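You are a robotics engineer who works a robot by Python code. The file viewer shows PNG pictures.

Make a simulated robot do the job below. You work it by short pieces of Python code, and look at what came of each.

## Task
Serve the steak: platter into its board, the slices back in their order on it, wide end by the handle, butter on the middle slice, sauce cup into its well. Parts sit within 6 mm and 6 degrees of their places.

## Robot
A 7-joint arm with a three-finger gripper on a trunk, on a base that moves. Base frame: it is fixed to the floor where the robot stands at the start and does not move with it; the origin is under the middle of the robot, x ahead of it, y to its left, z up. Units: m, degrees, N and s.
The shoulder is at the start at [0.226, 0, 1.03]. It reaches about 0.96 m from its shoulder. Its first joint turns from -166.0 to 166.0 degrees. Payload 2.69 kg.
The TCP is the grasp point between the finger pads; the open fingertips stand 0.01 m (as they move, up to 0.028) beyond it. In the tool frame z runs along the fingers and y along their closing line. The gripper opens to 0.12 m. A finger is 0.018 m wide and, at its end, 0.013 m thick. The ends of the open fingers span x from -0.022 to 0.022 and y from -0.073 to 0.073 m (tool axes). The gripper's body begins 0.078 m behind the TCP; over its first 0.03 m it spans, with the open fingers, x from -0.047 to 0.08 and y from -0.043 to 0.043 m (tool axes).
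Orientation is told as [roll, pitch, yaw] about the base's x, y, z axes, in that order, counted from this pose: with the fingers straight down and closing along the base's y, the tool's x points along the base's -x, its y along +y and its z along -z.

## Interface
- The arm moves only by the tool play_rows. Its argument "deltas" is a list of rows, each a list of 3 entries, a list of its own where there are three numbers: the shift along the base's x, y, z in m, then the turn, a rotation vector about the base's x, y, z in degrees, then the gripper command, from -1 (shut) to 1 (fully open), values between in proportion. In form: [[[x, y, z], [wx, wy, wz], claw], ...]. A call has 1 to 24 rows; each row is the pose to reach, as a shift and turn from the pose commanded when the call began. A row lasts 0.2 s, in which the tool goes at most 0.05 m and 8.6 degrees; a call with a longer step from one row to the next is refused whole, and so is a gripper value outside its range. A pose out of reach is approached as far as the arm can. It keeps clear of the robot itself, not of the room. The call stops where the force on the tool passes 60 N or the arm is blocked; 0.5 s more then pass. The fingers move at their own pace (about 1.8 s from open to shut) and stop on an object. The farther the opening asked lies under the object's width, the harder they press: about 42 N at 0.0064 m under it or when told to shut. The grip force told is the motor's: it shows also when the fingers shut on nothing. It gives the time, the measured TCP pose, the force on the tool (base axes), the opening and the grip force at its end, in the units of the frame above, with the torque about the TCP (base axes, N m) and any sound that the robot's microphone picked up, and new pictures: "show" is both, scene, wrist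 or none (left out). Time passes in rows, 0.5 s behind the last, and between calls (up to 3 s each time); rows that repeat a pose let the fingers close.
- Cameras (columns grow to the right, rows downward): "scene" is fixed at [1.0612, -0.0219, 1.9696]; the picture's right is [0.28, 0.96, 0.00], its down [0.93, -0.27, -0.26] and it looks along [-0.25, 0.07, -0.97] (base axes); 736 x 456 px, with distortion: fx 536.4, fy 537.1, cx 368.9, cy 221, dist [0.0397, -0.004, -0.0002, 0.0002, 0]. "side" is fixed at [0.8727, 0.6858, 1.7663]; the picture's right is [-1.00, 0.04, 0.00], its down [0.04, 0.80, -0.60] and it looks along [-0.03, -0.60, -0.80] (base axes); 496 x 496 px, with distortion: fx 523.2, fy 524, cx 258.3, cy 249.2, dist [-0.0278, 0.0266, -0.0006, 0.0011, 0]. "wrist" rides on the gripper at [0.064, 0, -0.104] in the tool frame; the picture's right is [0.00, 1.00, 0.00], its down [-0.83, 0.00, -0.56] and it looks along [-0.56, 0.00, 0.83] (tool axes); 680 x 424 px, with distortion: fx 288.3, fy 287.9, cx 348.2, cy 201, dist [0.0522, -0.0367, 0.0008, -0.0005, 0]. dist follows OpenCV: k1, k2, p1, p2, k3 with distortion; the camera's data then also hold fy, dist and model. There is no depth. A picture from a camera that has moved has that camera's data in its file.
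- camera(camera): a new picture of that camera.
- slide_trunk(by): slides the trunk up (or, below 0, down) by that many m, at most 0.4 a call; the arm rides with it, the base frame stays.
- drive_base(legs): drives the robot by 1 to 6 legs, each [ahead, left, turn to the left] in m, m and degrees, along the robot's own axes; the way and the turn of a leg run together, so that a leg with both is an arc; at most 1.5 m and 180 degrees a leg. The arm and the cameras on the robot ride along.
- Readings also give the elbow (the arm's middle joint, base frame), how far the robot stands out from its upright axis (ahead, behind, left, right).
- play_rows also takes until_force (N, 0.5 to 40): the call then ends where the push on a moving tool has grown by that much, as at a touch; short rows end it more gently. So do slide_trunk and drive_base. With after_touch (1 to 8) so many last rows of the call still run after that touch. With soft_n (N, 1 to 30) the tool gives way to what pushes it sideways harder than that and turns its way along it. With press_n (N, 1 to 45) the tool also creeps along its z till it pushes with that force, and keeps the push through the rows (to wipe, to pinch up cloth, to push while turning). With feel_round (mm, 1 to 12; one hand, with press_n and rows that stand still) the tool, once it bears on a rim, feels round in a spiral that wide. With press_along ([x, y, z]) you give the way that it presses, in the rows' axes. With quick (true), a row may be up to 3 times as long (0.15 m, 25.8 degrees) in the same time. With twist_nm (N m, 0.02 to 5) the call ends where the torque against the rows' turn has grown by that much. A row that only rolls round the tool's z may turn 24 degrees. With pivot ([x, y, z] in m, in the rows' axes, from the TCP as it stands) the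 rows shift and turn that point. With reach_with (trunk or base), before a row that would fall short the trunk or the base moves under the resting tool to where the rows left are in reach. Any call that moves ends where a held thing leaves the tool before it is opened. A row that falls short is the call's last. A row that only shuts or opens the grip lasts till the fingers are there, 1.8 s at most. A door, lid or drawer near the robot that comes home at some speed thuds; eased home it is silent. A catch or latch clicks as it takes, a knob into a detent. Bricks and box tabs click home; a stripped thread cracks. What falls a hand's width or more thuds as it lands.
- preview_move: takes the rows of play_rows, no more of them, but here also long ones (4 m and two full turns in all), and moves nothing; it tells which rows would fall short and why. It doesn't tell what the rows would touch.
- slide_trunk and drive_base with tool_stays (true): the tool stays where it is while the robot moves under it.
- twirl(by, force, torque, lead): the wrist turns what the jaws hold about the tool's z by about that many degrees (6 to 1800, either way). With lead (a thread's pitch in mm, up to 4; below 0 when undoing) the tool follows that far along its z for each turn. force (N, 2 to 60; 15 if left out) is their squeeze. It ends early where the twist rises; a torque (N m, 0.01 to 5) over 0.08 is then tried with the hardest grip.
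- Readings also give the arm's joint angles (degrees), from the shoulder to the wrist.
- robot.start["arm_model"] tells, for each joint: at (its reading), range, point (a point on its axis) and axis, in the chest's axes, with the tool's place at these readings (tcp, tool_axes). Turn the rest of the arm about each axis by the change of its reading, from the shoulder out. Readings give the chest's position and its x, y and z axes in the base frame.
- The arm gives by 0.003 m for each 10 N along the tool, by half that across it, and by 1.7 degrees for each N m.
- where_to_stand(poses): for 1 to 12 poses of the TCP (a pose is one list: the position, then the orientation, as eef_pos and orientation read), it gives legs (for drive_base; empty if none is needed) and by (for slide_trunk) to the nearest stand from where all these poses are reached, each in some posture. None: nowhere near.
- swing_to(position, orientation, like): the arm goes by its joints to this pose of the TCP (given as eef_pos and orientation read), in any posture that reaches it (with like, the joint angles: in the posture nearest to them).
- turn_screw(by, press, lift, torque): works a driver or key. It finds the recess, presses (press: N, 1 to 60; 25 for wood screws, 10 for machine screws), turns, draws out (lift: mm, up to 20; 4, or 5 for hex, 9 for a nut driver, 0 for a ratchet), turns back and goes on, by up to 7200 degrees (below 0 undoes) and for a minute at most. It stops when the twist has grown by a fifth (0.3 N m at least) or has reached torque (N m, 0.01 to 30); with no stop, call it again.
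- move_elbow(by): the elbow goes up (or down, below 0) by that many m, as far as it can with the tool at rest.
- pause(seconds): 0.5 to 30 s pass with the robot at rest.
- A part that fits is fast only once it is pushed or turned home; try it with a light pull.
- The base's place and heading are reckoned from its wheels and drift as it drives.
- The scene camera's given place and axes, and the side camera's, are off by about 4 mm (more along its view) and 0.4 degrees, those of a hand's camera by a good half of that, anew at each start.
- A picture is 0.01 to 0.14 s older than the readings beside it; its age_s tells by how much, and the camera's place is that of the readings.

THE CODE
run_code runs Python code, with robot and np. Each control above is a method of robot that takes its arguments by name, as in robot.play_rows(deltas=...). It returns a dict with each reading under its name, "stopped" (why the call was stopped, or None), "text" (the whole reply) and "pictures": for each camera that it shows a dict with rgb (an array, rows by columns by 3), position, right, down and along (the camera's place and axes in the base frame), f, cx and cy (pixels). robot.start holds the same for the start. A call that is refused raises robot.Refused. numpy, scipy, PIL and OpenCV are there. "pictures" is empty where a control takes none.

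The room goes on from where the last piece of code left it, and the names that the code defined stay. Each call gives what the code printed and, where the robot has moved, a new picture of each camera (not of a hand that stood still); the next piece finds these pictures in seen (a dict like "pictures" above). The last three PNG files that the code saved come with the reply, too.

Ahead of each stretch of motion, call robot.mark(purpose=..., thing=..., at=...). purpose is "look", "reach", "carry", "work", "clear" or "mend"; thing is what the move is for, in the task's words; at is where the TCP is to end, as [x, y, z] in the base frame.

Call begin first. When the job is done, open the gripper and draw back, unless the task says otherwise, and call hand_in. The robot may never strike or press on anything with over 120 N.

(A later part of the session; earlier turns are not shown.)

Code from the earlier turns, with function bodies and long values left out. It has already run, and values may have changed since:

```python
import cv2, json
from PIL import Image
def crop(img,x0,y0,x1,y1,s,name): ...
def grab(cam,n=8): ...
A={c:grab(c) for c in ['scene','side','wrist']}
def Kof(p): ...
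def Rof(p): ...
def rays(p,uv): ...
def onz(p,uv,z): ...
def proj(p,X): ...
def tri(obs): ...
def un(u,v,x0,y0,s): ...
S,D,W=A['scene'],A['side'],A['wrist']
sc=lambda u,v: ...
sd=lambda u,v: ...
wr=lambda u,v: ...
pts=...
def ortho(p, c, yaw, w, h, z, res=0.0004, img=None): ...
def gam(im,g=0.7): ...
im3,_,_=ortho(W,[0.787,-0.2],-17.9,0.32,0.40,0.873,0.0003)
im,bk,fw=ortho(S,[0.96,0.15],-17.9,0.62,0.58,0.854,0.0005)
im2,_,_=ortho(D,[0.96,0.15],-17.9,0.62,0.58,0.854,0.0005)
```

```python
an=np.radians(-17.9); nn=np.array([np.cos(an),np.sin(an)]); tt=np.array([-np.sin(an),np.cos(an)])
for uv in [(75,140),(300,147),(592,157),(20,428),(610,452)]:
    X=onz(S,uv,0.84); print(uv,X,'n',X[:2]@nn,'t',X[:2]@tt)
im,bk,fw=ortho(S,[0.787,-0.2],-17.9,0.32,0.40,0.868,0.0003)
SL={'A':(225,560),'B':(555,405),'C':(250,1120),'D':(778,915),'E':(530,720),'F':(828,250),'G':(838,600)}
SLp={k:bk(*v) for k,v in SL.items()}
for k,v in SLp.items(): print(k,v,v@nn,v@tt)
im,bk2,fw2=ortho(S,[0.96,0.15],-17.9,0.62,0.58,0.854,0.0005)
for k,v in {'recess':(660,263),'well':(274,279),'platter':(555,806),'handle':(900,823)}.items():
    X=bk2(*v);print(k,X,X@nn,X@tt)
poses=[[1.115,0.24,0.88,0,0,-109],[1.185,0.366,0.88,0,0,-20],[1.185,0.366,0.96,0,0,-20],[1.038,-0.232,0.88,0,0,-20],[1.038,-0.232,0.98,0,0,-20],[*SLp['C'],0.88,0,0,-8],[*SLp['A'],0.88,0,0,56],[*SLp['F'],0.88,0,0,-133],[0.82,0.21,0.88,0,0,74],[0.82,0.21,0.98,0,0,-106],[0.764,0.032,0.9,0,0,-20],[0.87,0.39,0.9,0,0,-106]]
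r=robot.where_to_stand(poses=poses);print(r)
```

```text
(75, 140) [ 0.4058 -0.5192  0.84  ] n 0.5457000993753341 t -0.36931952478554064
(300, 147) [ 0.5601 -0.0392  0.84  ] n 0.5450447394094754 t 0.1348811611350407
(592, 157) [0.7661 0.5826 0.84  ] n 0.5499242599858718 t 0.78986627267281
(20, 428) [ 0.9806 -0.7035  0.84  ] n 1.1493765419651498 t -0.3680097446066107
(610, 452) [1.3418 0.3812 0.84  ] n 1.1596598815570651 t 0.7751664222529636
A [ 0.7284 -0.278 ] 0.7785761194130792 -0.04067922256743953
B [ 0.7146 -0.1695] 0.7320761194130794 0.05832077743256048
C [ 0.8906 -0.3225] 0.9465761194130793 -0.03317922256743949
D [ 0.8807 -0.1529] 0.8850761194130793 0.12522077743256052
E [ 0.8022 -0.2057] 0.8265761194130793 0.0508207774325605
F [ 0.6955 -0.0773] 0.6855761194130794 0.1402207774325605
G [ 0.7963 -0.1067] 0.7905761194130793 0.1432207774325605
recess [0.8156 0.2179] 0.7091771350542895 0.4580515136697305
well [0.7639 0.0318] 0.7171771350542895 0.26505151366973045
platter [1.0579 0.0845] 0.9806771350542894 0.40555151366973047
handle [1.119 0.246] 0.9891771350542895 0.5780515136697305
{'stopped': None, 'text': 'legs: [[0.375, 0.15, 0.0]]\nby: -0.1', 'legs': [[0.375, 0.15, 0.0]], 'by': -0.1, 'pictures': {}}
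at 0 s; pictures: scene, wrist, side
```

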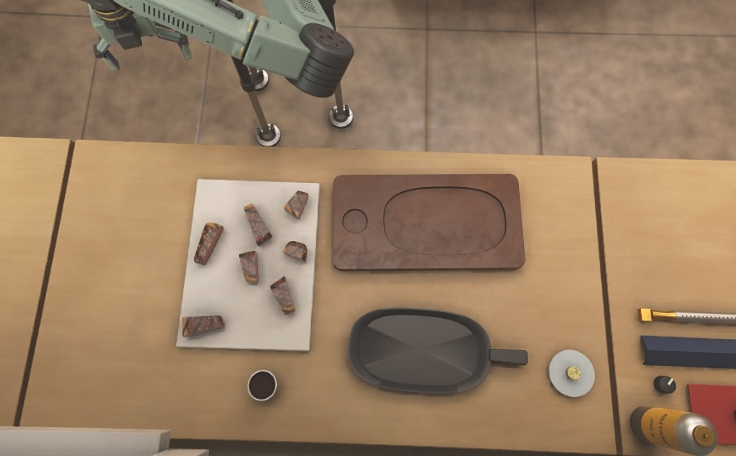

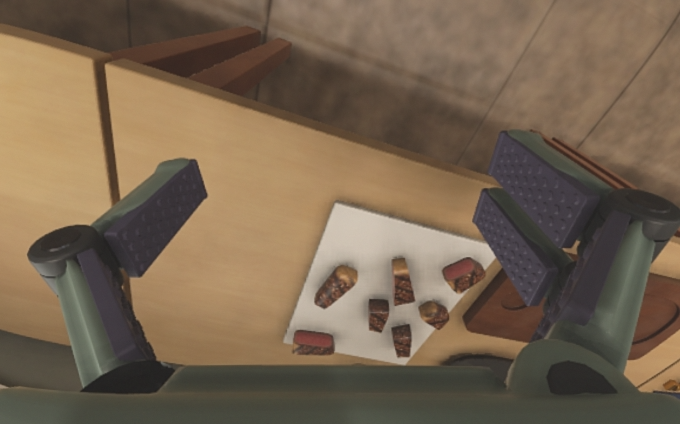

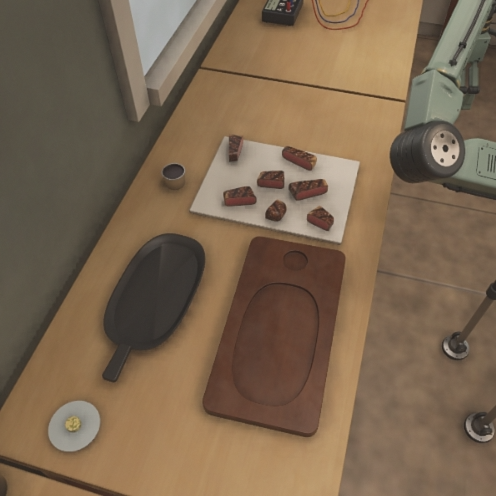

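```python
from scipy.spatial.transform import Rotation as Rot
from scipy.optimize import least_squares, minimize
AM=robot.start['arm_model']
q_at=np.array(AM['at']);QR=np.array(AM['range']);PT=np.array(AM['point']);AX=np.array(AM['axis']);AX/=np.linalg.norm(AX,axis=1,keepdims=True)
TA=np.array(AM['tool_axes']).T
def rod(a,th):
    K=np.array([[0,-a[2],a[1]],[a[2],0,-a[0]],[-a[1],a[0],0]]);return np.eye(3)+np.sin(th)*K+(1-np.cos(th))*K@K
def fk(q):
    R=np.eye(3);t=np.zeros(3);ps=[]
    for i in range(7):
        ps.append(R@PT[i]+t)
        Ri=rod(AX[i],np.radians(q[i]-q_at[i]));ti=PT[i]-Ri@PT[i]
        t=R@ti+t;R=R@Ri
    return R@np.array(AM['tcp'])+t,R@TA,ps
R0=np.diag([-1.,1,-1])
def Rtool(o): return Rot.from_euler('xyz',o,degrees=True).as_matrix()@R0
def ik(p,Rt,q0,w=0.002):
    def f(q):
        x,R,_=fk(q)
        return np.r_[(x-p)*10,Rot.from_matrix(R@Rt.T).as_rotvec()*3,w*np.radians(q-q0)]
    s=least_squares(f,np.clip(q0,QR[:,0]+3.1,QR[:,1]-3.1),bounds=(QR[:,0]+3,QR[:,1]-3),x_scale=30)
    x,R,ps=fk(s.x)
    return s.x,np.linalg.norm(x-p),np.degrees(Rot.from_matrix(R@Rt.T).magnitude()),ps
def test(bn,bt,hd,zc=1.03,verbose=True):
    b=bn*nn+bt*tt; Rb=Rot.from_euler('z',hd,degrees=True).as_matrix()
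    ch=np.r_[b,0]+Rb@np.array([0.1256,-0.003,zc])
    q=q_at.copy()
    L=[('handle',[1.115,0.24,0.87],-109),('handleP',[0.87,0.385,0.9],-106),('G',[*SLp['G'],0.88],-40),('P',[0.79,0.13,0.93],74),('F',[*SLp['F'],0.93],-133),('P',[0.8,0.16,0.93],-106),('E',[*SLp['E'],0.88],86),('D',[*SLp['D'],0.88],98),('P',[0.82,0.22,0.93],74),('C',[*SLp['C'],0.93],-188),('A',[*SLp['A'],0.88],56),('P',[0.84,0.3,0.93],-106),('butter',[1.185,0.366,0.93],-20),('cup',[1.038,-0.232,0.95],-20),('well',[0.764,0.032,0.93],-20)]
    for n,p,y in L:
        pc=Rb.T@(np.array(p)-ch);Rt=Rb.T@Rtool([0,0,y])
        q0=q.copy()
        best=None
        for j7 in (-120,0,120):
            q0[6]=j7
            r=ik(pc,Rt,q0)
            if best is None or r[1]+r[2]*.01<best[1]+best[2]*.01-1e-4:best=r
        q=best[0];el=Rb@best[3][3]+ch
        print(n,np.round(q),round(best[1],3),round(best[2],1),np.round(el,2))
print(fk(q_at)[0])
test(0.21,0.36,-18)
```

```text
[ 0.29   -0.2522  0.0505]
handle [-61.  92.  81.  80. -91. -99.  72.] 0.0 0.0 [0.81 0.43 1.05]
handleP [-104.   84.   69.  123.  -96. -111.   68.] 0.0 0.0 [0.58 0.56 1.  ]
G [ -28.   88.   75.  120.  -96. -104.  -70.] 0.0 0.0 [0.88 0.23 1.03]
P [ -70.   90.   62.  141. -112. -107. -166.] 0.0 0.0 [0.77 0.47 1.05]
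F [ -21.   86.   64.  132. -106. -112.    2.] 0.0 0.0 [0.89 0.19 1.02]
P [ -74.   85.   60.  140. -111. -112.   19.] 0.0 0.0 [0.75 0.49 1.02]
E [ -13.   89.   77.  103.  -92. -103.  166.] 0.0 0.0 [0.88 0.14 1.03]
D [ -22.   88.   76.  101.  -91. -104.  165.] 0.0 0.0 [0.89 0.2  1.03]
P [ -85.   86.   62.  138. -109. -112. -147.] 0.0 0.0 [0.69 0.53 1.02]
C [   7.   97.   79.   61.  -91. -103.  102.] 0.0 0.0 [0.83 0.02 1.08]
A [   0.  109.   94.   97. -108.  -84. -169.] 0.0 0.0 [0.84 0.07 1.14]
P [ -97.   86.   64.  132. -106. -112.   51.] 0.0 0.0 [0.62 0.55 1.02]
butter [ -54.   98.   79.   44.  -88. -103.   11.] 0.0 0.0 [0.83 0.39 1.08]
cup [  -0.  100.   80.   45.  -90. -104.  -43.] 0.0 0.0 [0.85 0.06 1.1 ]
well [ -47.   86.   62.  138. -109. -112.  -92.] 0.0 0.0 [0.86 0.35 1.02]
at 0 s; pictures: none, as the robot has not moved
```

```python
b=0.205*nn+0.36*tt-np.array([0.0006,0.0034]); th=np.radians(-18.1)
a=-(th/2+np.radians(0.2)); v=np.array([[np.cos(a),-np.sin(a)],[np.sin(a),np.cos(a)]])@b/np.sinc(th/2/np.pi)
print(v)
robot.mark(purpose='reach',thing='platter',at=[1.115,0.24,0.88])
r=robot.drive_base(legs=[[float(v[0]),float(v[1]),-18.1]])
print(r['text'])
```

```text
[0.2601 0.3212]
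clock: 3.1
eef_pos: [0.6133, -0.1068, 1.081]
orientation: [0.0, -0.1, -17.7]
force: [-0.4, 1.0, -0.1]
ft_torque: [0.02, -0.01, 0.0]
grip_width: 0.1201
grasp_force: 0.1
joint angles: [-11.5, 107.5, 50.9, 119.1, -126.9, -112.3, -121.4]
elbow: [0.8393, 0.1252, 1.1603]
trunk travel left (down, up): [-0.607, 0.006]
robot x, y, heading: [0.2926, 0.2644, -17.9]
stands out: [0.637, 0.306, 0.306, 0.334]
chest position: [0.4159, 0.2226, 1.03]
chest axes: [[0.9521, -0.3058, 0.0003], [0.3058, 0.9521, 0.0003], [-0.0004, -0.0002, 1.0]]
at 3 s; pictures: scene, wrist, side
```

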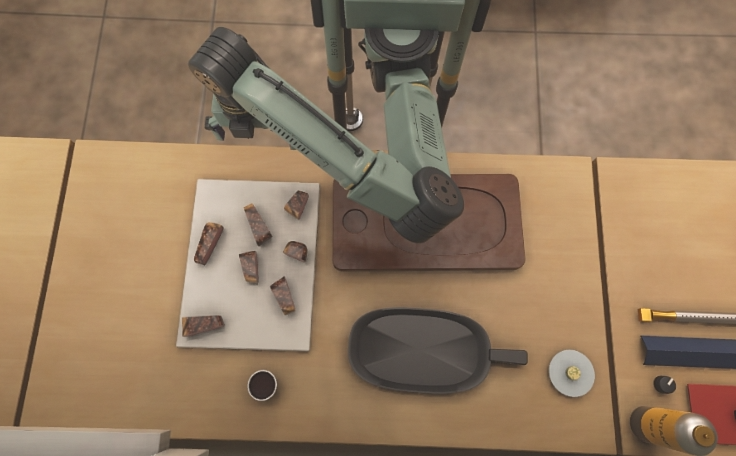

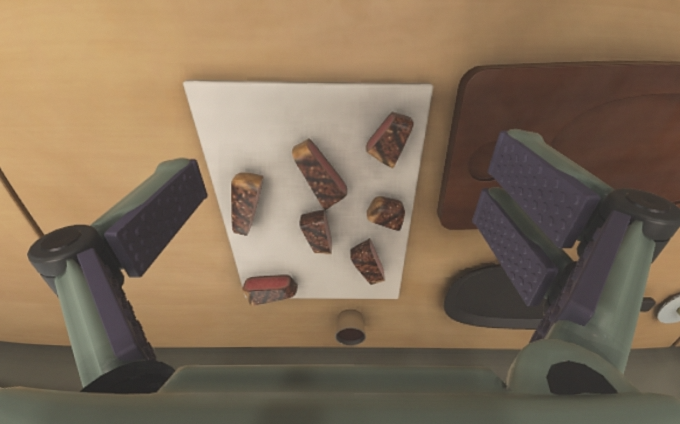

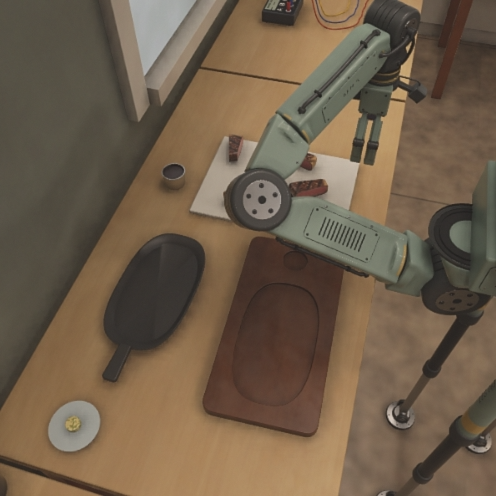

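```python
import pickle
VW={}
VW['w0']=A['wrist']
def snap(name,n=10):
    q=grab('wrist',n); VW[name]=q; return q
W1=snap('w1',16)
print({k:v for k,v in W1.items() if k not in('rgb','f32')})
crop(gam(W1['rgb'],.8),170,70,450,360,4,'a.png')
last=r
CMD={'p':np.array(r['eef_pos'],float),'R':Rtool(r['orientation'])}
def rows_to(wps,g,vmax=0.04,wmax=7.5,start=None,ease=True,nmin=1):
    """wps: list of (pos, yaw or [r,p,y] , optional grip); smooth path in rows"""
    p0,Rs=(CMD['p'],CMD['R']) if start is None else start
    e0=Rot.from_matrix(Rs@R0.T).as_euler('xyz',degrees=True)
    if 'yaw' in CMD and start is None: e0[2]+=360*np.round((CMD['yaw']-e0[2])/360)
    K=[np.r_[p0,e0,g]]
    for w in wps:
        o=w[1]; o=[0,0,o] if np.isscalar(o) else o
        K.append(np.r_[w[0],o,w[2] if len(w)>2 else K[-1][6]])
    K=np.array(K,float)
    seg=np.maximum(np.linalg.norm(np.diff(K[:,:3],axis=0),axis=1)/vmax,np.linalg.norm(np.diff(K[:,3:6],axis=0),axis=1)/wmax)
    seg=np.maximum(seg,1e-6)
    s=np.r_[0,np.cumsum(seg)];T=s[-1]
    n=max(nmin,int(np.ceil(T+(1.0 if ease and T>2 else 0))))
    if ease and n>=4:
        w=np.ones(n);w[0]=w[-1]=0.5;u=np.cumsum(w)/w.sum()*T
    else: u=np.arange(1,n+1)/n*T
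    return np.array([[np.interp(x,s,K[:,j]) for j in range(7)] for x in u])
def deltas(P):
    out=[];prev=np.zeros(3)
    for k in P:
        rv=Rot.from_matrix(Rtool(k[3:6])@CMD['R'].T).as_rotvec()
        n_=np.linalg.norm(rv)
        if n_>1e-6:
            alt=rv*(1-2*np.pi/n_)
            if np.linalg.norm(alt-prev)<np.linalg.norm(rv-prev): rv=alt
        prev=rv
        out.append([[float(x) for x in k[:3]-CMD['p']],[float(x) for x in np.degrees(rv)],float(np.clip(k[6],-1,1))])
    return out
def gw(w): return w/0.06-1
CMD['yaw']=-17.7
P=rows_to([([1.11,0.24,0.95],-109)],1)
print(len(P));print(robot.preview_move(deltas=deltas(P))['text'])
```

```text
{'position': array([ 0.5535, -0.0873,  1.1847]), 'right': array([0.3018, 0.9534, 0.0001]), 'down': array([ 0.7924, -0.2509,  0.556 ]), 'along': array([ 0.5302, -0.1677, -0.8311]), 'f': 288.3, 'cx': 348.2, 'cy': 201.0, 'fy': 287.9, 'dist': array([ 0.0522, -0.0367,  0.0008, -0.0005,  0.    ]), 'model': 'radial', 'age_s': 0.105, 'sd': 5.124398708343506}
17
every row is in reach
at 3 s; pictures: scene, wrist, side, a.png
```

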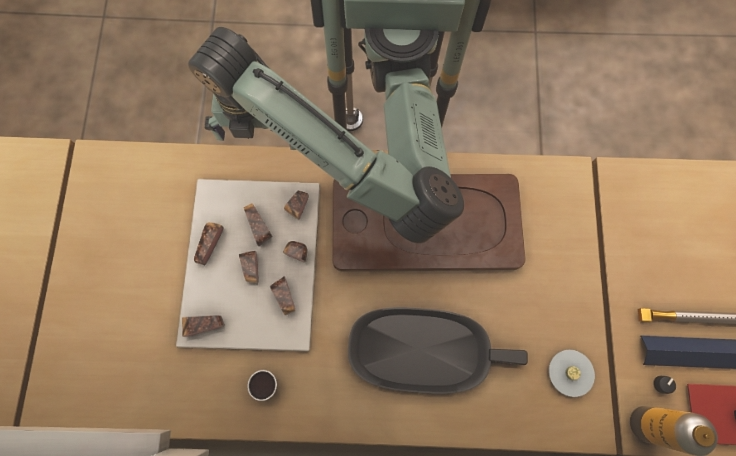

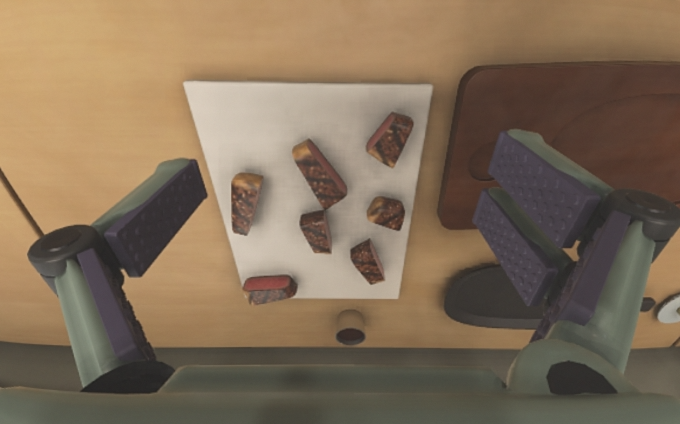

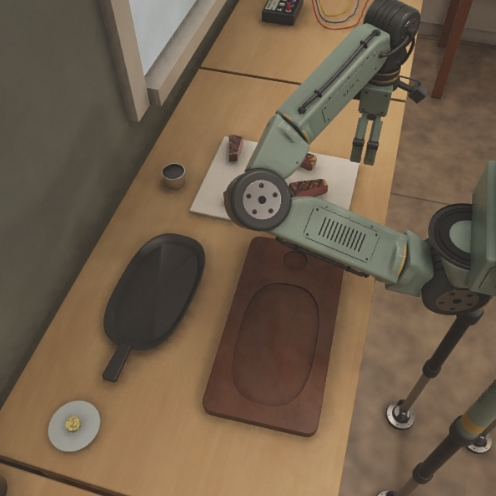

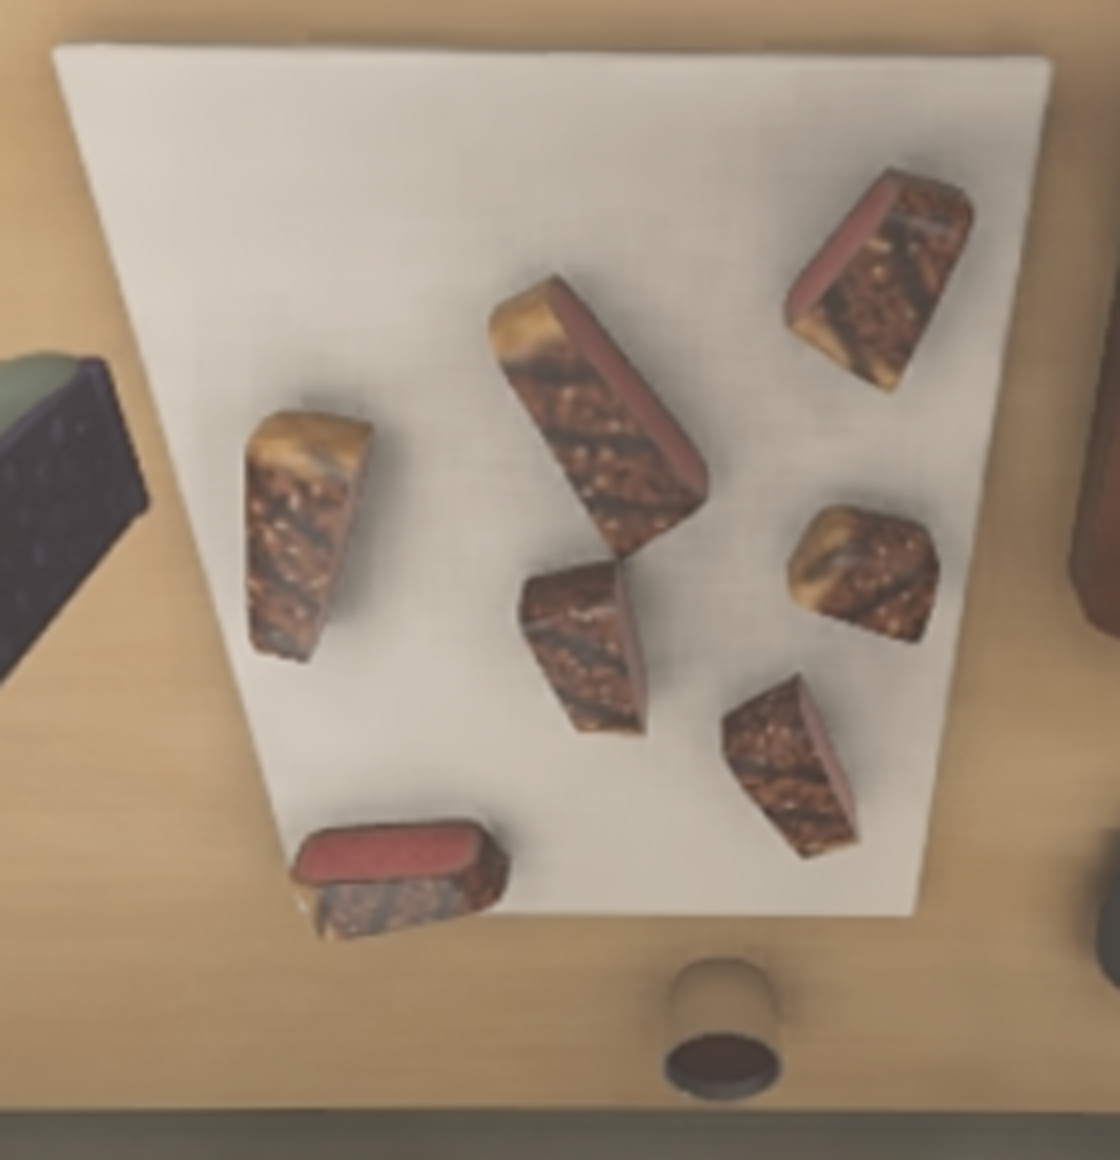

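```python
LOG=[]
def play(P,show=None,**kw):
    global last
    d=deltas(P)
    assert len(d)<=24,len(d)
    if show: kw['show']=show
    r=robot.play_rows(deltas=d,**kw); last=r; LOG.append(r['text'])
    k=P[-1]
    if r['stopped'] is None:
        CMD['p']=k[:3].copy();CMD['R']=Rtool(k[3:6]);CMD['yaw']=k[5]
    else:
        CMD['p']=np.array(r['eef_pos'],float);CMD['R']=Rtool(r['orientation']);print('STOPPED',r['stopped'])
    CMD['g']=k[6]
    return r
def brief(r):
    print('t',r['clock'],'pos',r['eef_pos'],'ori',r['orientation'],'F',r['force'],'T',r['ft_torque'],'w',r['grip_width'],'gf',r['grasp_force'],'q',r['joint angles'],'elbow',r['elbow'],'trunk',r['trunk travel left (down, up)'],'stop',r['stopped'])
    extra=[l for l in r['text'].split('\n') if l.split(':')[0] not in('clock','eef_pos','orientation','force','ft_torque','grip_width','grasp_force','joint angles','elbow','trunk travel left (down, up)','robot x, y, heading','stands out','chest position','chest axes')]
    if extra: print(extra)
robot.mark(purpose='reach',thing='platter',at=[1.11,0.24,0.95])
r=play(rows_to([([0.82,0.037,1.027],-56)],1));brief(r)
W2=snap('w2',12)
r=play(rows_to([([1.11,0.24,0.95],-109,gw(0.07))],1));brief(r)
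W3=snap('w3',12)
crop(gam(W2['rgb'],.8),0,0,680,424,2,'a.png');crop(gam(W3['rgb'],.7),0,0,680,424,2,'b.png')
```

```text
t 5.2 pos [0.823, 0.0382, 1.0256] ori [-0.1, 0.0, -56.0] F [-0.5, 0.7, -0.3] T [0.0, 0.01, 0.01] w 0.1201 gf 0.0 q [-56.6, 106.4, 60.3, 120.7, -120.2, -105.2, -34.5] elbow [0.7967, 0.3773, 1.1492] trunk [-0.607, 0.006] stop None
["joints allow a turn about the tool's z of: [210.0, -140.0]"]
t 8.2 pos [1.1117, 0.2398, 0.9499] ori [-0.2, -0.1, -109.3] F [-0.5, 0.0, 0.2] T [0.01, -0.02, -0.01] w 0.0695 gf 0.0 q [-59.5, 102.3, 82.1, 72.3, -99.5, -101.3, 76.9] elbow [0.7958, 0.3979, 1.1115] trunk [-0.607, 0.006] stop None
["joints allow a turn about the tool's z of: [90.0, -250.0]"]
at 8 s; pictures: scene, wrist, side, a.png, b.png
```

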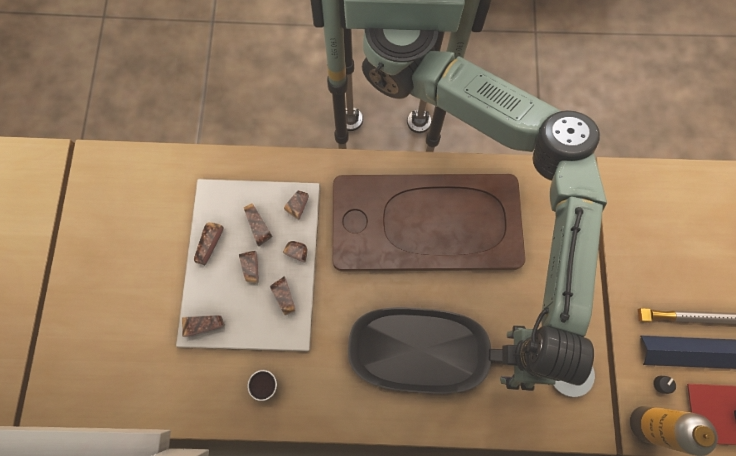

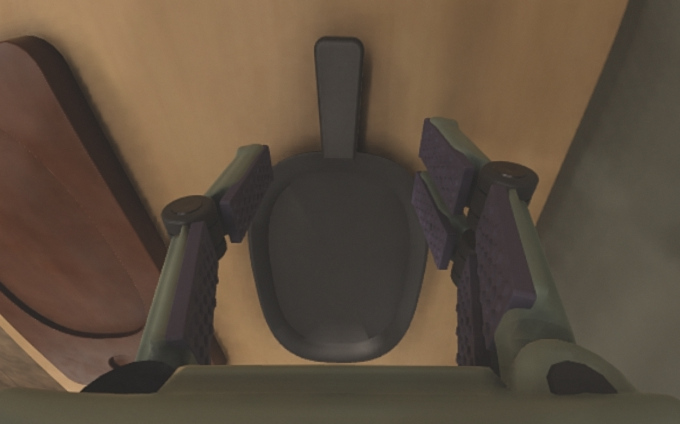

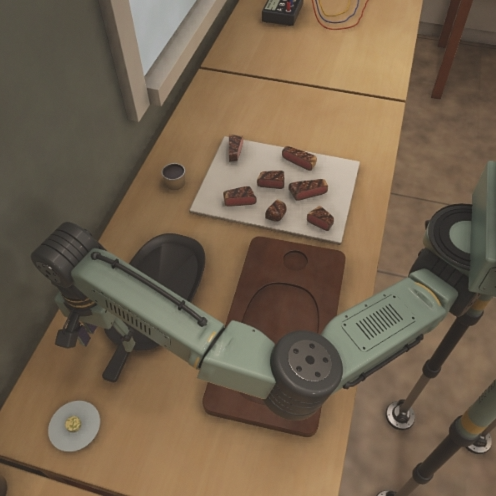

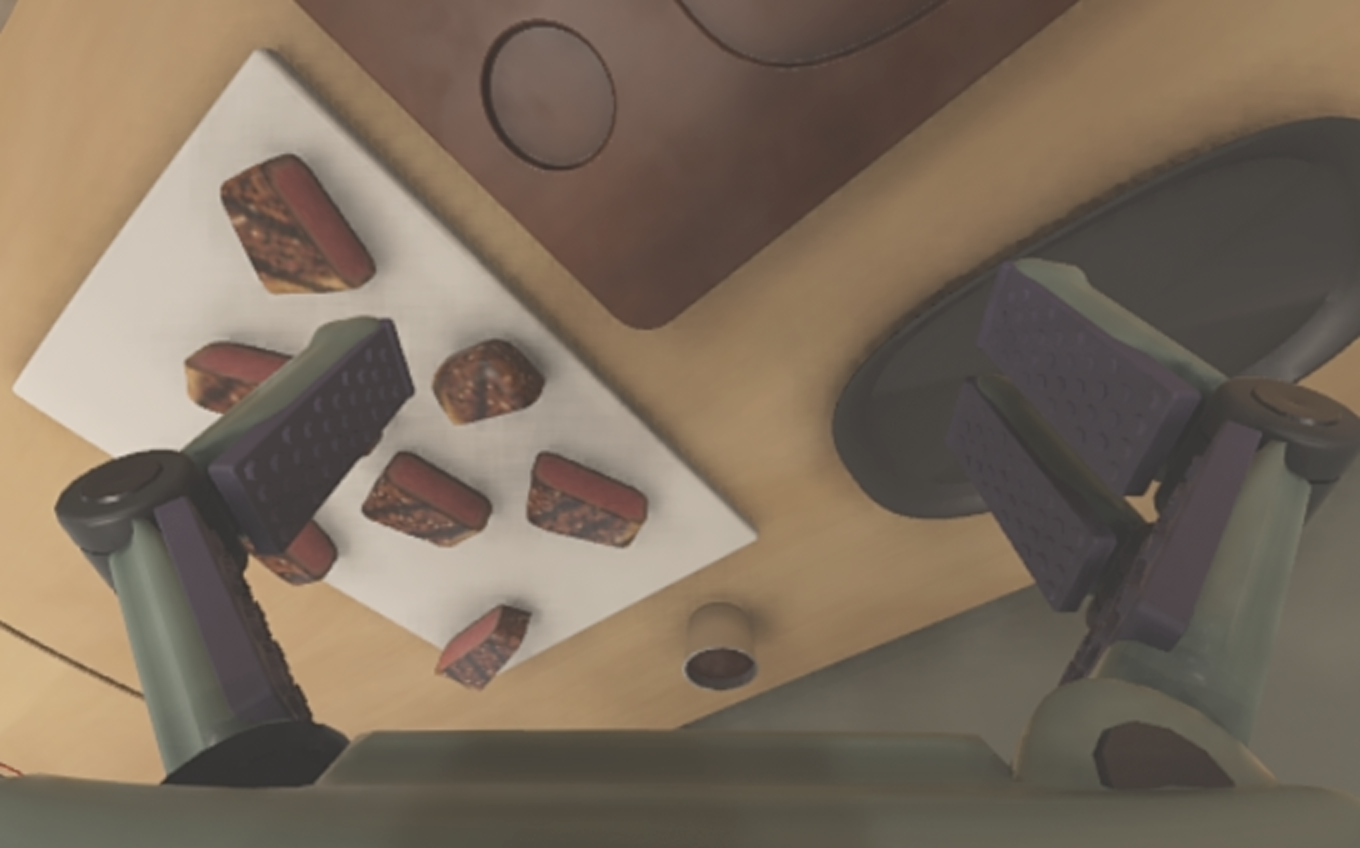

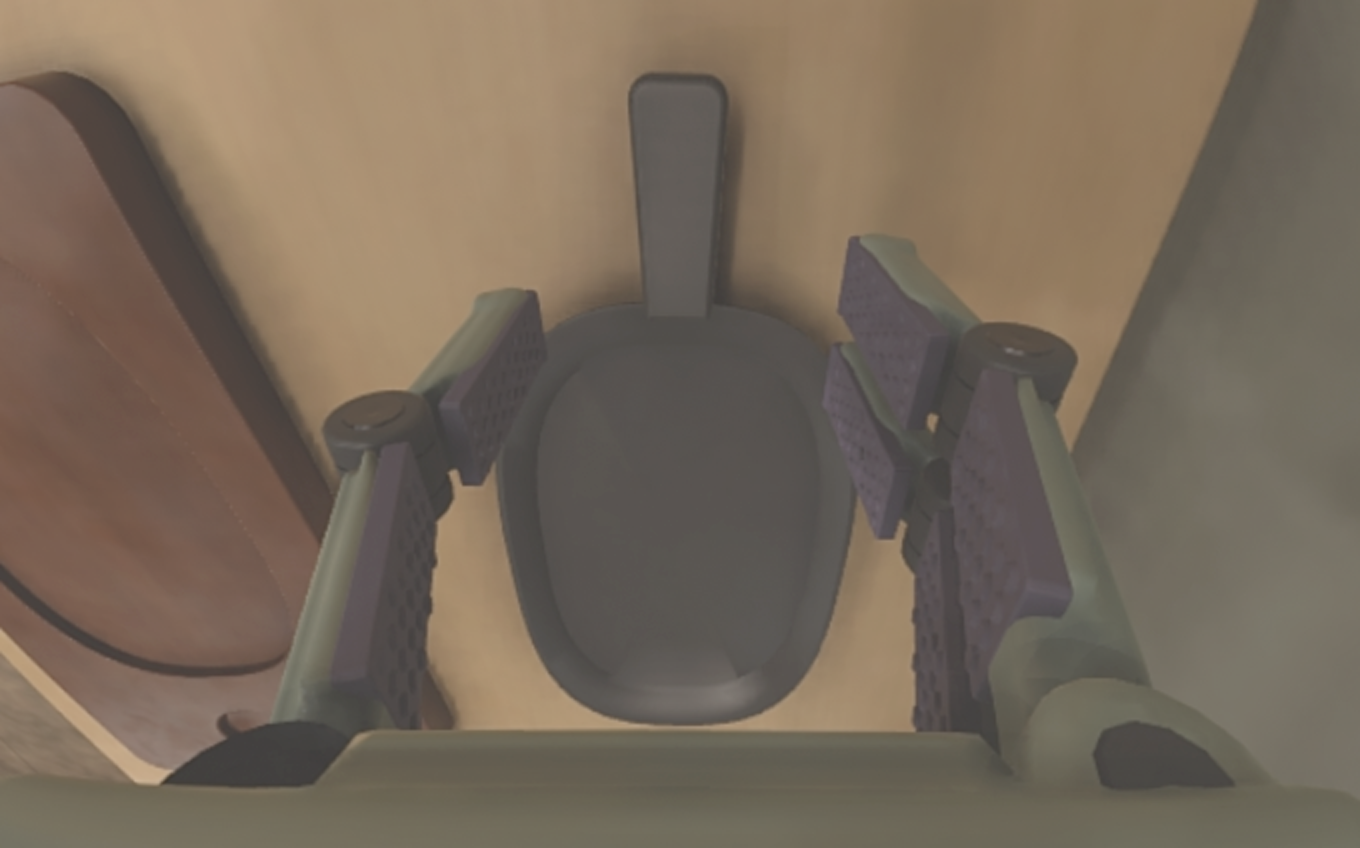

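```python
from scipy.ndimage import map_coordinates, gaussian_filter
Rc_t=np.array([[0,1,0],[-0.8321,0,-0.5546],[-0.5546,0,0.8321]]); 
# exact nominal mount from readings
for nm,ori,pos in [('w0',[0,-0.1,0],[0.416,-0.2514,1.0815]),('w2',[-0.1,0,-56],[0.823,0.0382,1.0256]),('w3',[-0.2,-0.1,-109.3],[1.1117,0.2398,0.9499])]:
    Rt=Rtool(ori);print(Rt.T@(VW[nm]['position']-np.array(pos)),'\n',Rof(VW[nm])@Rt)
TC={'position':np.array([0.064,0,-0.104]),'right':Rc_t[0],'down':Rc_t[1],'along':Rc_t[2],**{k:W3[k] for k in('f','fy','cx','cy','dist')}}
def onx(p,uv,x):
    d=rays(p,uv);o=p['position'];return (o+d*((x-o[0])/d[:,0])[:,None]).squeeze()
def ony(p,uv,y):
    d=rays(p,uv);o=p['position'];return (o+d*((y-o[1])/d[:,1])[:,None]).squeeze()
u2=lambda u,v:un(u,v,0,0,2)
print('open: ')
for uv,y in [((391,319),-.06),((414,391),-.06),((281,553),-.06),((1005,263),.06),((977,345),.06),((965,379),.06),((945,440),.06),((1055,610),.06)]: print(ony(TC,u2(*uv),y))
print('70')
for uv,y in [((536,290),-.03475),((547,357),-.03475),((482,484),-.03475),((850,238),.03475),((838,311),.03475),((833,344),.03475),((823,400),.03475),((876,538),.03475)]: print(ony(TC,u2(*uv),y))
```

```text
[ 0.0635 -0.0006 -0.1036] 
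 [[ 0.0042  1.      0.0006]
 [-0.8331  0.0038 -0.5532]
 [-0.5532  0.0018  0.8331]]
[ 0.0627  0.0002 -0.1029] 
 [[ 0.0053  1.      0.0007]
 [-0.8302  0.0048 -0.5574]
 [-0.5574  0.0024  0.8302]]
[ 0.0641 -0.0017 -0.1054] 
 [[ 0.0047  1.     -0.001 ]
 [-0.8331  0.0033 -0.5532]
 [-0.5531  0.0034  0.8331]]
open: 
[ 0.0141 -0.06    0.0004]
[-0.0025 -0.06    0.0002]
[-0.0011 -0.06   -0.0455]
[0.0236 0.06   0.0057]
[0.0051 0.06   0.0066]
[-0.0038  0.06    0.0072]
[-0.0215  0.06    0.0079]
[-0.0194  0.06   -0.0416]
70
[ 0.0148 -0.0348  0.0137]
[-0.0016 -0.0348  0.0135]
[ 0.0009 -0.0348 -0.0331]
[0.0221 0.0348 0.0263]
[0.0038 0.0348 0.0271]
[-0.0054  0.0348  0.0271]
[-0.0237  0.0348  0.0289]
[-0.0204  0.0348 -0.0249]
at 8 s; pictures: none, as the robot has not moved
```

```python
def adj(p,d6):
    """d6: translation (cam axes, m) and rotation (cam axes, rad)"""
    R=Rof(p);q={k:v for k,v in p.items()}
    q['position']=np.array(p['position'],float)+R.T@d6[:3]
    R2=Rot.from_rotvec(d6[3:]).as_matrix().T@R
    q['right'],q['down'],q['along']=R2;return q
def shiftcam(p,o):
    Rz=Rot.from_euler('z',o[2]).as_matrix();c=np.array([0.85,0,0]);q=dict(p)
    q['position']=Rz@(np.array(p['position'])-c)+c+np.array([o[0],o[1],0])
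    for k in('right','down','along'):q[k]=Rz@np.array(p[k])
    return q
def fproj(p,X):
    cc=(X-p['position'])@np.array([p['right'],p['down'],p['along']]).T
    x=cc[:,0]/cc[:,2];y=cc[:,1]/cc[:,2];r2=x*x+y*y
    k1,k2,p1,p2,k3=p['dist'];f=1+k1*r2+k2*r2*r2
    return np.c_[(x*f+2*p1*x*y+p2*(r2+2*x*x))*p['f']+p['cx'],(y*f+p1*(r2+2*y*y)+2*p2*x*y)*p['fy']+p['cy']]
def place2(xy,c,ang,z):
    R=np.array([[np.cos(ang),-np.sin(ang)],[np.sin(ang),np.cos(ang)]]);P=xy@R.T+c
    return np.c_[P,np.broadcast_to(z,len(P))]
def rect(a,b,n=14,m=0.9):
    s=np.linspace(-m,m,n);o=np.ones(n)
    P=np.r_[np.c_[a*o,b*s],np.c_[-a*o,b*s],np.c_[a*s,b*o],np.c_[a*s,-b*o]]
    N=np.r_[np.c_[o,0*o],np.c_[-o,0*o],np.c_[0*o,o],np.c_[0*o,-o]]
    return P,N
def supel(a,b,e,n=72):
    t=(np.arange(n)+.5)/n*2*np.pi;c,s=np.cos(t),np.sin(t)
    r=(np.abs(c)**e+np.abs(s)**e)**(-1/e);x,y=r*c,r*s
    N=np.c_[np.sign(x)*np.abs(x)**(e-1)/a,np.sign(y)*np.abs(y)**(e-1)/b];N/=np.linalg.norm(N,axis=1,keepdims=True)
    return np.c_[a*x,b*y],N
G0=dict(cx=0.787,cy=-0.2,ca=np.radians(72.1),cA=0.135,cB=0.18,cz=0.847,
 bx=0.8156,by=0.2179,ba=np.radians(74.1),bz=0.858,bA=0.2025,bB=0.105,bo=-0.037,rA=0.131,rB=0.0755,re=2.9,wo=-0.193,wr=0.027,
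 px=1.0579,py=0.0845,pa=np.radians(69.6),pA=0.143,pB=0.081,pe=2.9,pz=0.856,hL=0.2165,hw0=0.0115,hw1=0.0143,hz=0.858,
 ux=1.038,uy=-0.232,ur=0.0285,uz=0.878,sx=1.1865,sy=0.366,sr=0.045,sz=0.845)
def curves(g):
    C={}
    def add(n,PN,c,a,z): C[n]=(place2(PN[0],np.array(c),a,z),place2(PN[1],np.zeros(2),a,0))
    add('cut',rect(g['cA'],g['cB'],20,.95),[g['cx'],g['cy']],g['ca'],g['cz'])
    P,N=rect(g['bA'],g['bB'],20,.8);add('board',(P+[g['bo'],0],N),[g['bx'],g['by']],g['ba'],g['bz'])
    add('recess',supel(g['rA'],g['rB'],g['re']),[g['bx'],g['by']],g['ba'],g['bz'])
    P,N=supel(g['wr'],g['wr'],2,24);add('well',(P+[g['wo'],0],N),[g['bx'],g['by']],g['ba'],g['bz'])
    P,N=supel(g['pA'],g['pB'],g['pe']);k=np.ones(72,bool);k[:3]=k[-3:]=False
    add('rim',(P[k],N[k]),[g['px'],g['py']],g['pa'],g['pz'])
    s=np.linspace(0.1,0.85,8);u=0.142+s*0.075;w=g['hw0']+s*(g['hw1']-g['hw0']);o=np.ones(8);e=np.linspace(-.007,.007,4)
    add('handle',(np.r_[np.c_[u,w],np.c_[u,-w],np.c_[np.full(4,g['hL']),e]],np.r_[np.c_[0*o,o],np.c_[0*o,-o],np.c_[np.ones(4),np.zeros(4)]]),[g['px'],g['py']],g['pa'],g['hz'])
    add('cup',supel(g['ur'],g['ur'],2,24),[g['ux'],g['uy']],0,g['uz'])
    add('saucer',supel(g['sr'],g['sr'],2,24),[g['sx'],g['sy']],0,g['sz'])
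    return C
def draw(p,C,name,s=2,box=None,g=.7,extra=None):
    im=gam(p['rgb'],g);x0,y0,x1,y1=box or (0,0,im.shape[1],im.shape[0])
    im=cv2.resize(im[y0:y1,x0:x1],None,fx=s,fy=s,interpolation=cv2.INTER_CUBIC)
    for n,v in C.items():
        X=v[0] if isinstance(v,tuple) else v
        ok=((X-p['position'])@p['along'])>0.3*np.linalg.norm(X-p['position'],axis=1)
        for u in fproj(p,X[ok]):
            cv2.circle(im,(int(round(((u[0]-x0+.5)*s-.5)*8)),int(round(((u[1]-y0+.5)*s-.5)*8))),10,(0,255,0),-1,cv2.LINE_AA,3)
    if extra is not None:
        for u in extra: cv2.circle(im,(int(round(((u[0]-x0+.5)*s-.5)*8)),int(round(((u[1]-y0+.5)*s-.5)*8))),10,(255,0,0),-1,cv2.LINE_AA,3)
    if name: Image.fromarray(im).save(name)
    return im
C=curves(G0)
draw(W1,C,'a.png');draw(W2,C,'b.png');draw(W3,C,'c.png')
```

```text
at 8 s; pictures: a.png, b.png, c.png
```

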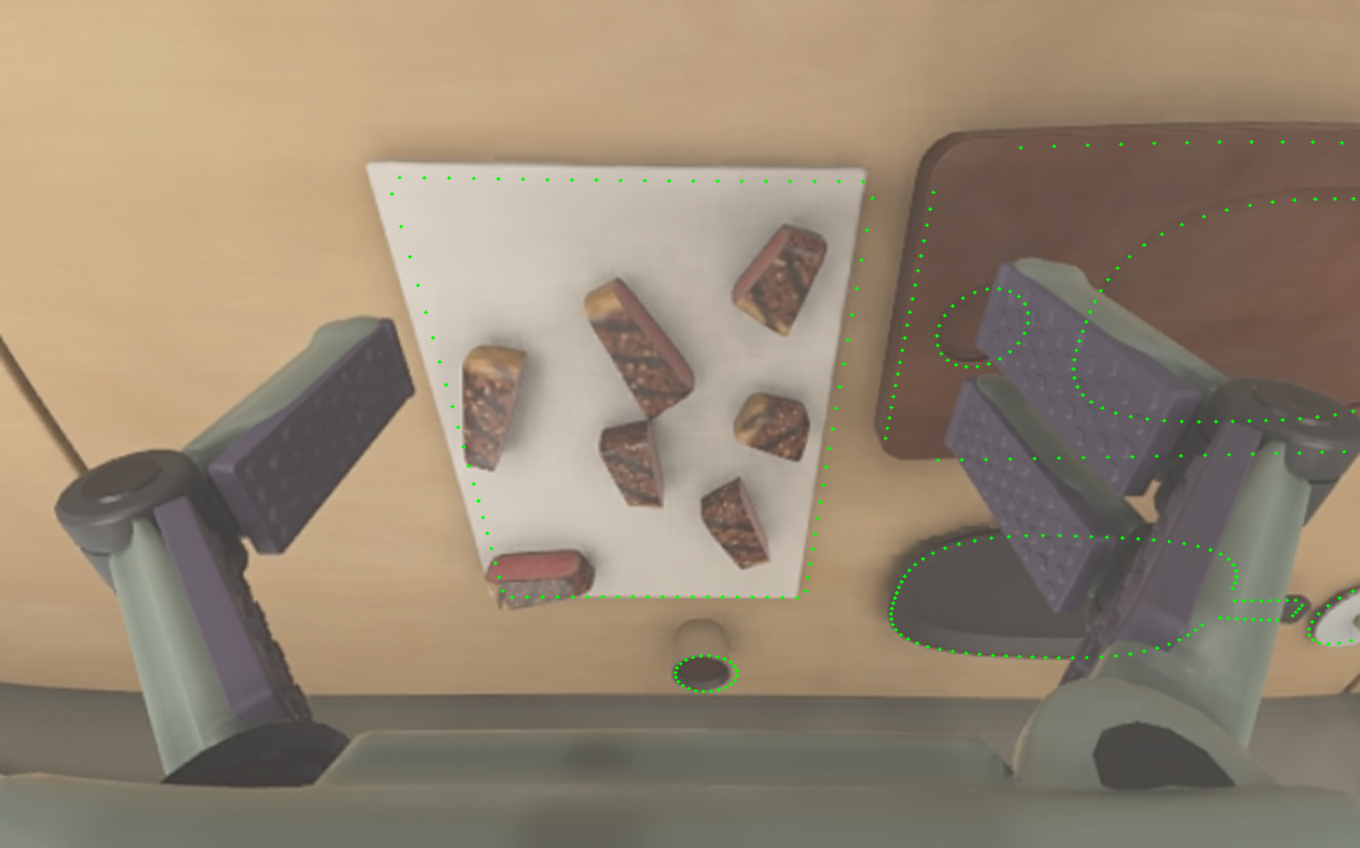

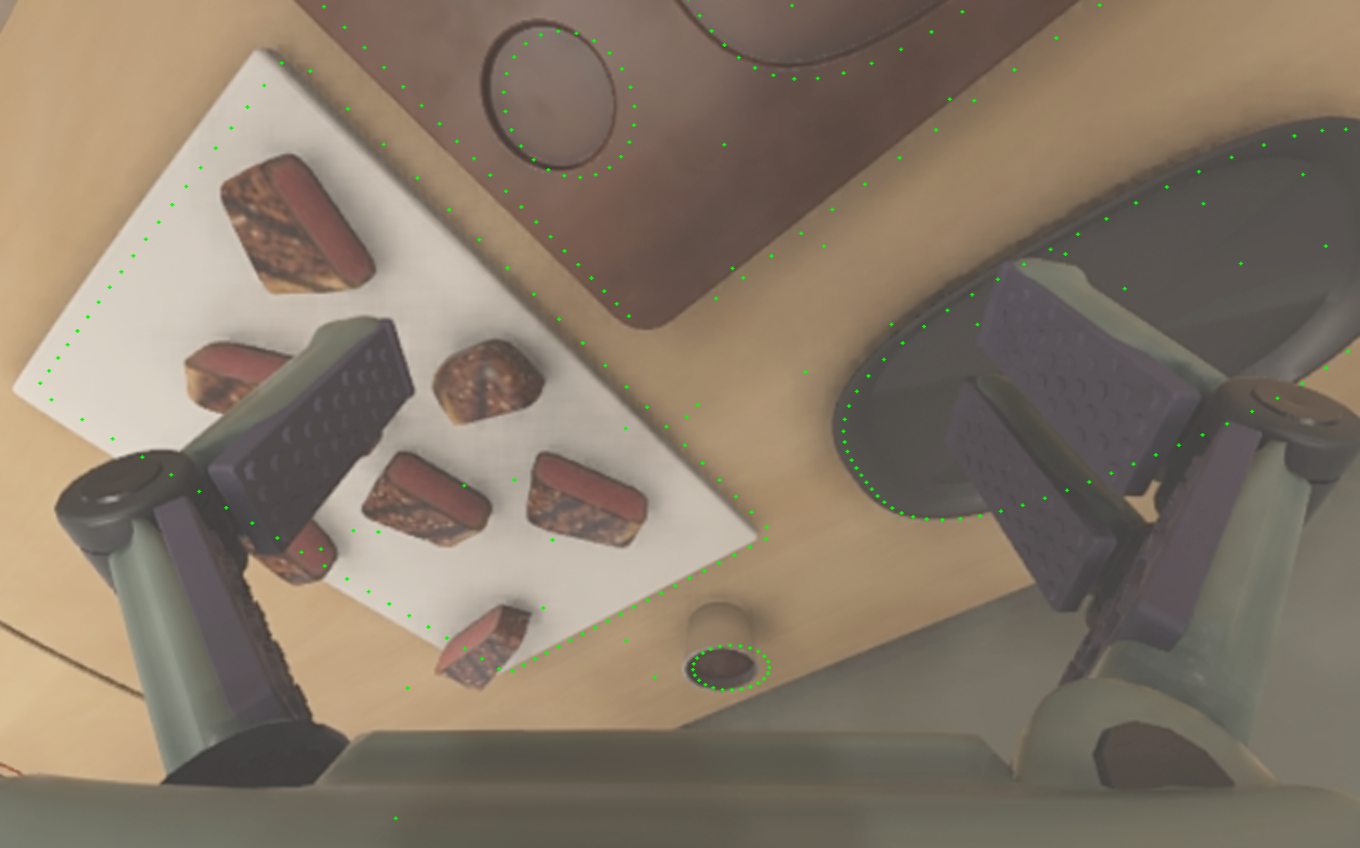

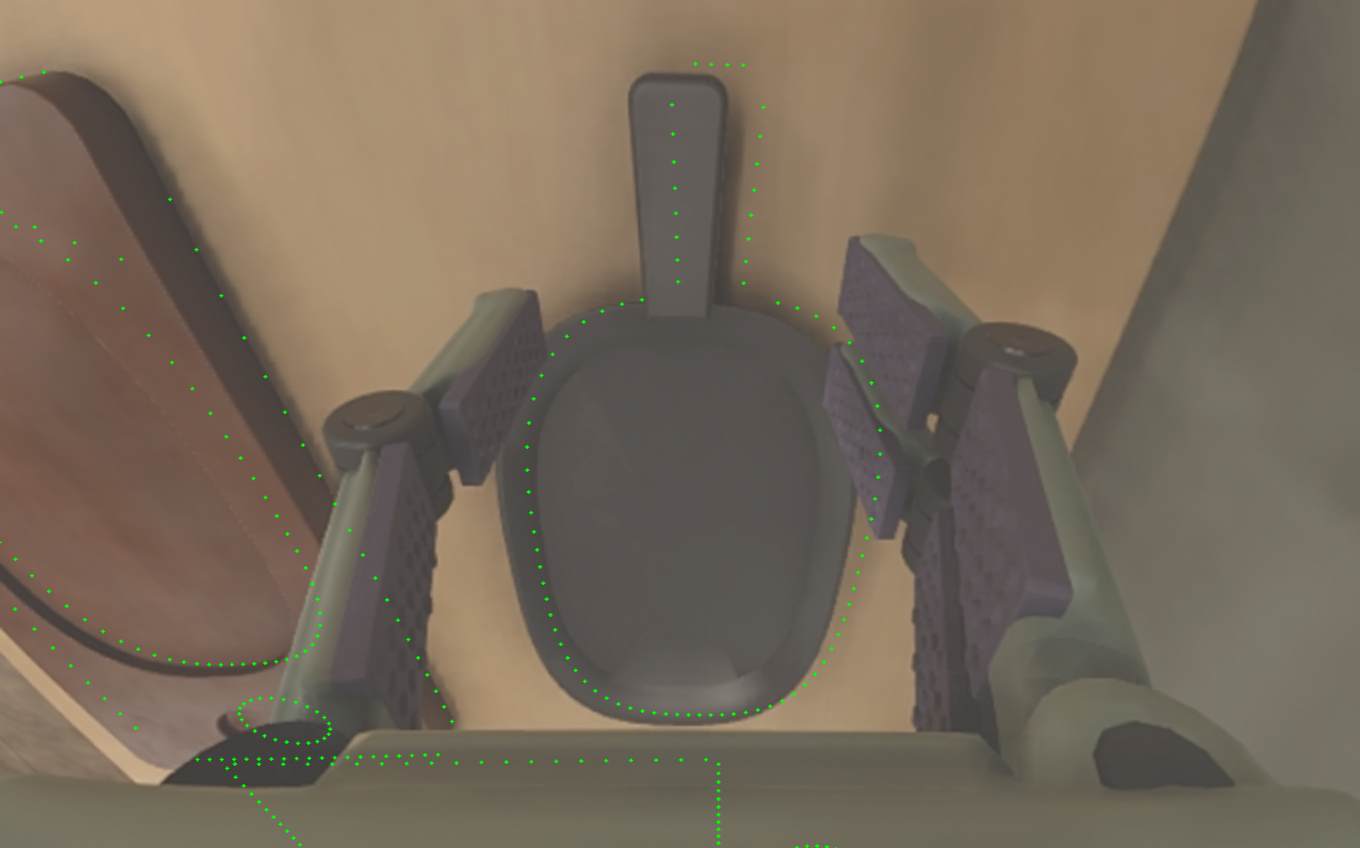

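```python
VW['scene']=A['scene'];VW['side']=A['side']
GK=list(G0.keys())
def named(g):
    N={}
    for n,(a,b) in {'c_nearR':(-1,1),'c_nearL':(1,1),'c_farR':(-1,-1),'c_farL':(1,-1)}.items():
        N[n]=place2(np.array([[a*g['cA'],b*g['cB']]]),[g['cx'],g['cy']],g['ca'],g['cz'])[0]
    N['cup']=np.array([g['ux'],g['uy'],g['uz']]);N['saucer']=np.array([g['sx'],g['sy'],g['sz']])
    N['well']=place2(np.array([[g['wo'],0]]),[g['bx'],g['by']],g['ba'],g['bz'])[0]
    N['hend']=place2(np.array([[g['hL'],0]]),[g['px'],g['py']],g['pa'],g['hz'])[0]
    N['hroot']=place2(np.array([[g['hL']-0.076,0]]),[g['px'],g['py']],g['pa'],g['hz'])[0]
    return N
PO=[]
for k,o in pts.items():
    if k=='butter':continue
    for p,uv in o: PO.append(('scene' if p is S else 'side' if p is D else 'w0',k,uv))
for v,k,uv in [('w1','c_nearR',(368,163)),('w1','c_nearL',(866,169)),('w1','c_farL',(798,597)),('w1','cup',(701,674)),('w2','c_nearL',(258,50)),('w2','c_nearR',(14,388)),('w2','c_farL',(757,538)),('w2','well',(549,94)),('w2','cup',(720,668)),('w3','hend',(678,74)),('w3','hroot',(678,316))]: PO.append((v,k,u2(*uv)))
# finger corner observations: (uv, x, y, key of z)
FO=[((391,319),.009,-.06,0),((414,391),-.009,-.06,0),((1005,263),.022,.06,0),((977,345),.004,.06,0),((965,379),-.004,.06,0),((945,440),-.022,.06,0),
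((536,290),.009,-.03475,1),((547,357),-.009,-.03475,1),((850,238),.022,.03475,1),((838,311),.004,.03475,1),((833,344),-.004,.03475,1),((823,400),-.022,.03475,1)]
# tool camera as the readings give it (mean of views)
TC['position']=np.array([0.064,0,-0.104]);Rm=np.array([[0.0047,1,0.0002],[-0.8321,0.004,-0.5546],[-0.5546,0.0025,0.8321]]);TC['right'],TC['down'],TC['along']=Rm
def unpack(x,views):
    g=dict(zip(GK,x[:len(GK)]));i=len(GK)
    mount=x[i:i+6];odo=x[i+6:i+9];fz=x[i+9:i+13];i+=13;cams={}
    for v in views:
        d=x[i:i+6];i+=6
        p=VW[v]
        if v in('scene','side'): q=shiftcam(adj(p,d),odo)
        elif v=='w0': q=shiftcam(adj(adj(p,d),mount),odo)
        else: q=adj(adj(p,d),mount)
        cams[v]=q
    return g,mount,odo,fz,cams
def priors(views):
    x0=[G0[k] for k in GK]+[0]*9+[0.01,0.025,0,1]+[0]*(6*len(views))
    sg=[0.5 if k in('re','pe') else 0.1 if k in('ca','ba','pa') else 0.02 for k in GK]+[.0025]*3+[.0045]*3+[.01,.01,.015]+[.002,.01,.001,.05]
    for v in views: sg+=[.004,.004,.008,.007,.007,.007] if v in('scene','side') else [.0006]*3+[.0015]*3
    return np.array(x0,float),np.array(sg)
def fit(views,x,EO=None,usepts=True,wf=1.0):
    x0,sg=priors(views)
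    def f(x):
        g,mount,odo,fz,cams=unpack(x,views);res=[(x-x0)/sg]
        if usepts:
            N=named(g)
            for v,k,uv in PO: res.append((fproj(cams[v],N[k][None])[0]-uv)/1.0)
        tc=adj(TC,mount)
        X=np.array([[fx*fz[3],fy+np.sign(fy)*fz[2],fz[k]] for _,fx,fy,k in FO]);res.append(((fproj(tc,X)-np.array([u2(*o[0]) for o in FO]))/1.5*wf).ravel())
        if EO:
            C=curves(g)
            for v,n,idx,uv,nr,s in EO: res.append(((fproj(cams[v],C[n][0][idx])-uv)*nr).sum(1)/s)
        return np.concatenate(res)
    s=least_squares(f,x,x_scale=sg,loss='soft_l1',f_scale=1.5)
    return s
views=['scene','side','w0','w1','w2','w3']
s=fit(views,priors(views)[0]);X=s.x
g,mount,odo,fz,cams=unpack(X,views)
print({k:round(float(v),4) for k,v in g.items()});print('mount',mount,'odo',odo,'fz',fz,s.cost)
C=curves(g);draw(cams['w1'],C,'a.png');draw(cams['w2'],C,'b.png');draw(cams['w3'],C,'c.png')
```

```text
{'cx': 0.7786, 'cy': -0.2036, 'ca': 1.2578, 'cA': 0.1337, 'cB': 0.1785, 'cz': 0.8489, 'bx': 0.812, 'by': 0.2178, 'ba': 1.2768, 'bz': 0.8589, 'bA': 0.2025, 'bB': 0.105, 'bo': -0.037, 'rA': 0.131, 'rB': 0.0755, 're': 2.9, 'wo': -0.1942, 'wr': 0.027, 'px': 1.0492, 'py': 0.0851, 'pa': 1.224, 'pA': 0.143, 'pB': 0.081, 'pe': 2.9, 'pz': 0.856, 'hL': 0.2142, 'hw0': 0.0115, 'hw1': 0.0143, 'hz': 0.859, 'ux': 1.0294, 'uy': -0.2318, 'ur': 0.0285, 'uz': 0.8778, 'sx': 1.1754, 'sy': 0.3644, 'sr': 0.045, 'sz': 0.8447}
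mount [ 0.0021  0.0005  0.0048  0.0036 -0.0028 -0.0025] odo [-0.0104 -0.006   0.0025] fz [0.0085 0.0252 0.0005 0.9799] 12.30749948660402
at 8 s; pictures: a.png, b.png, c.png
```

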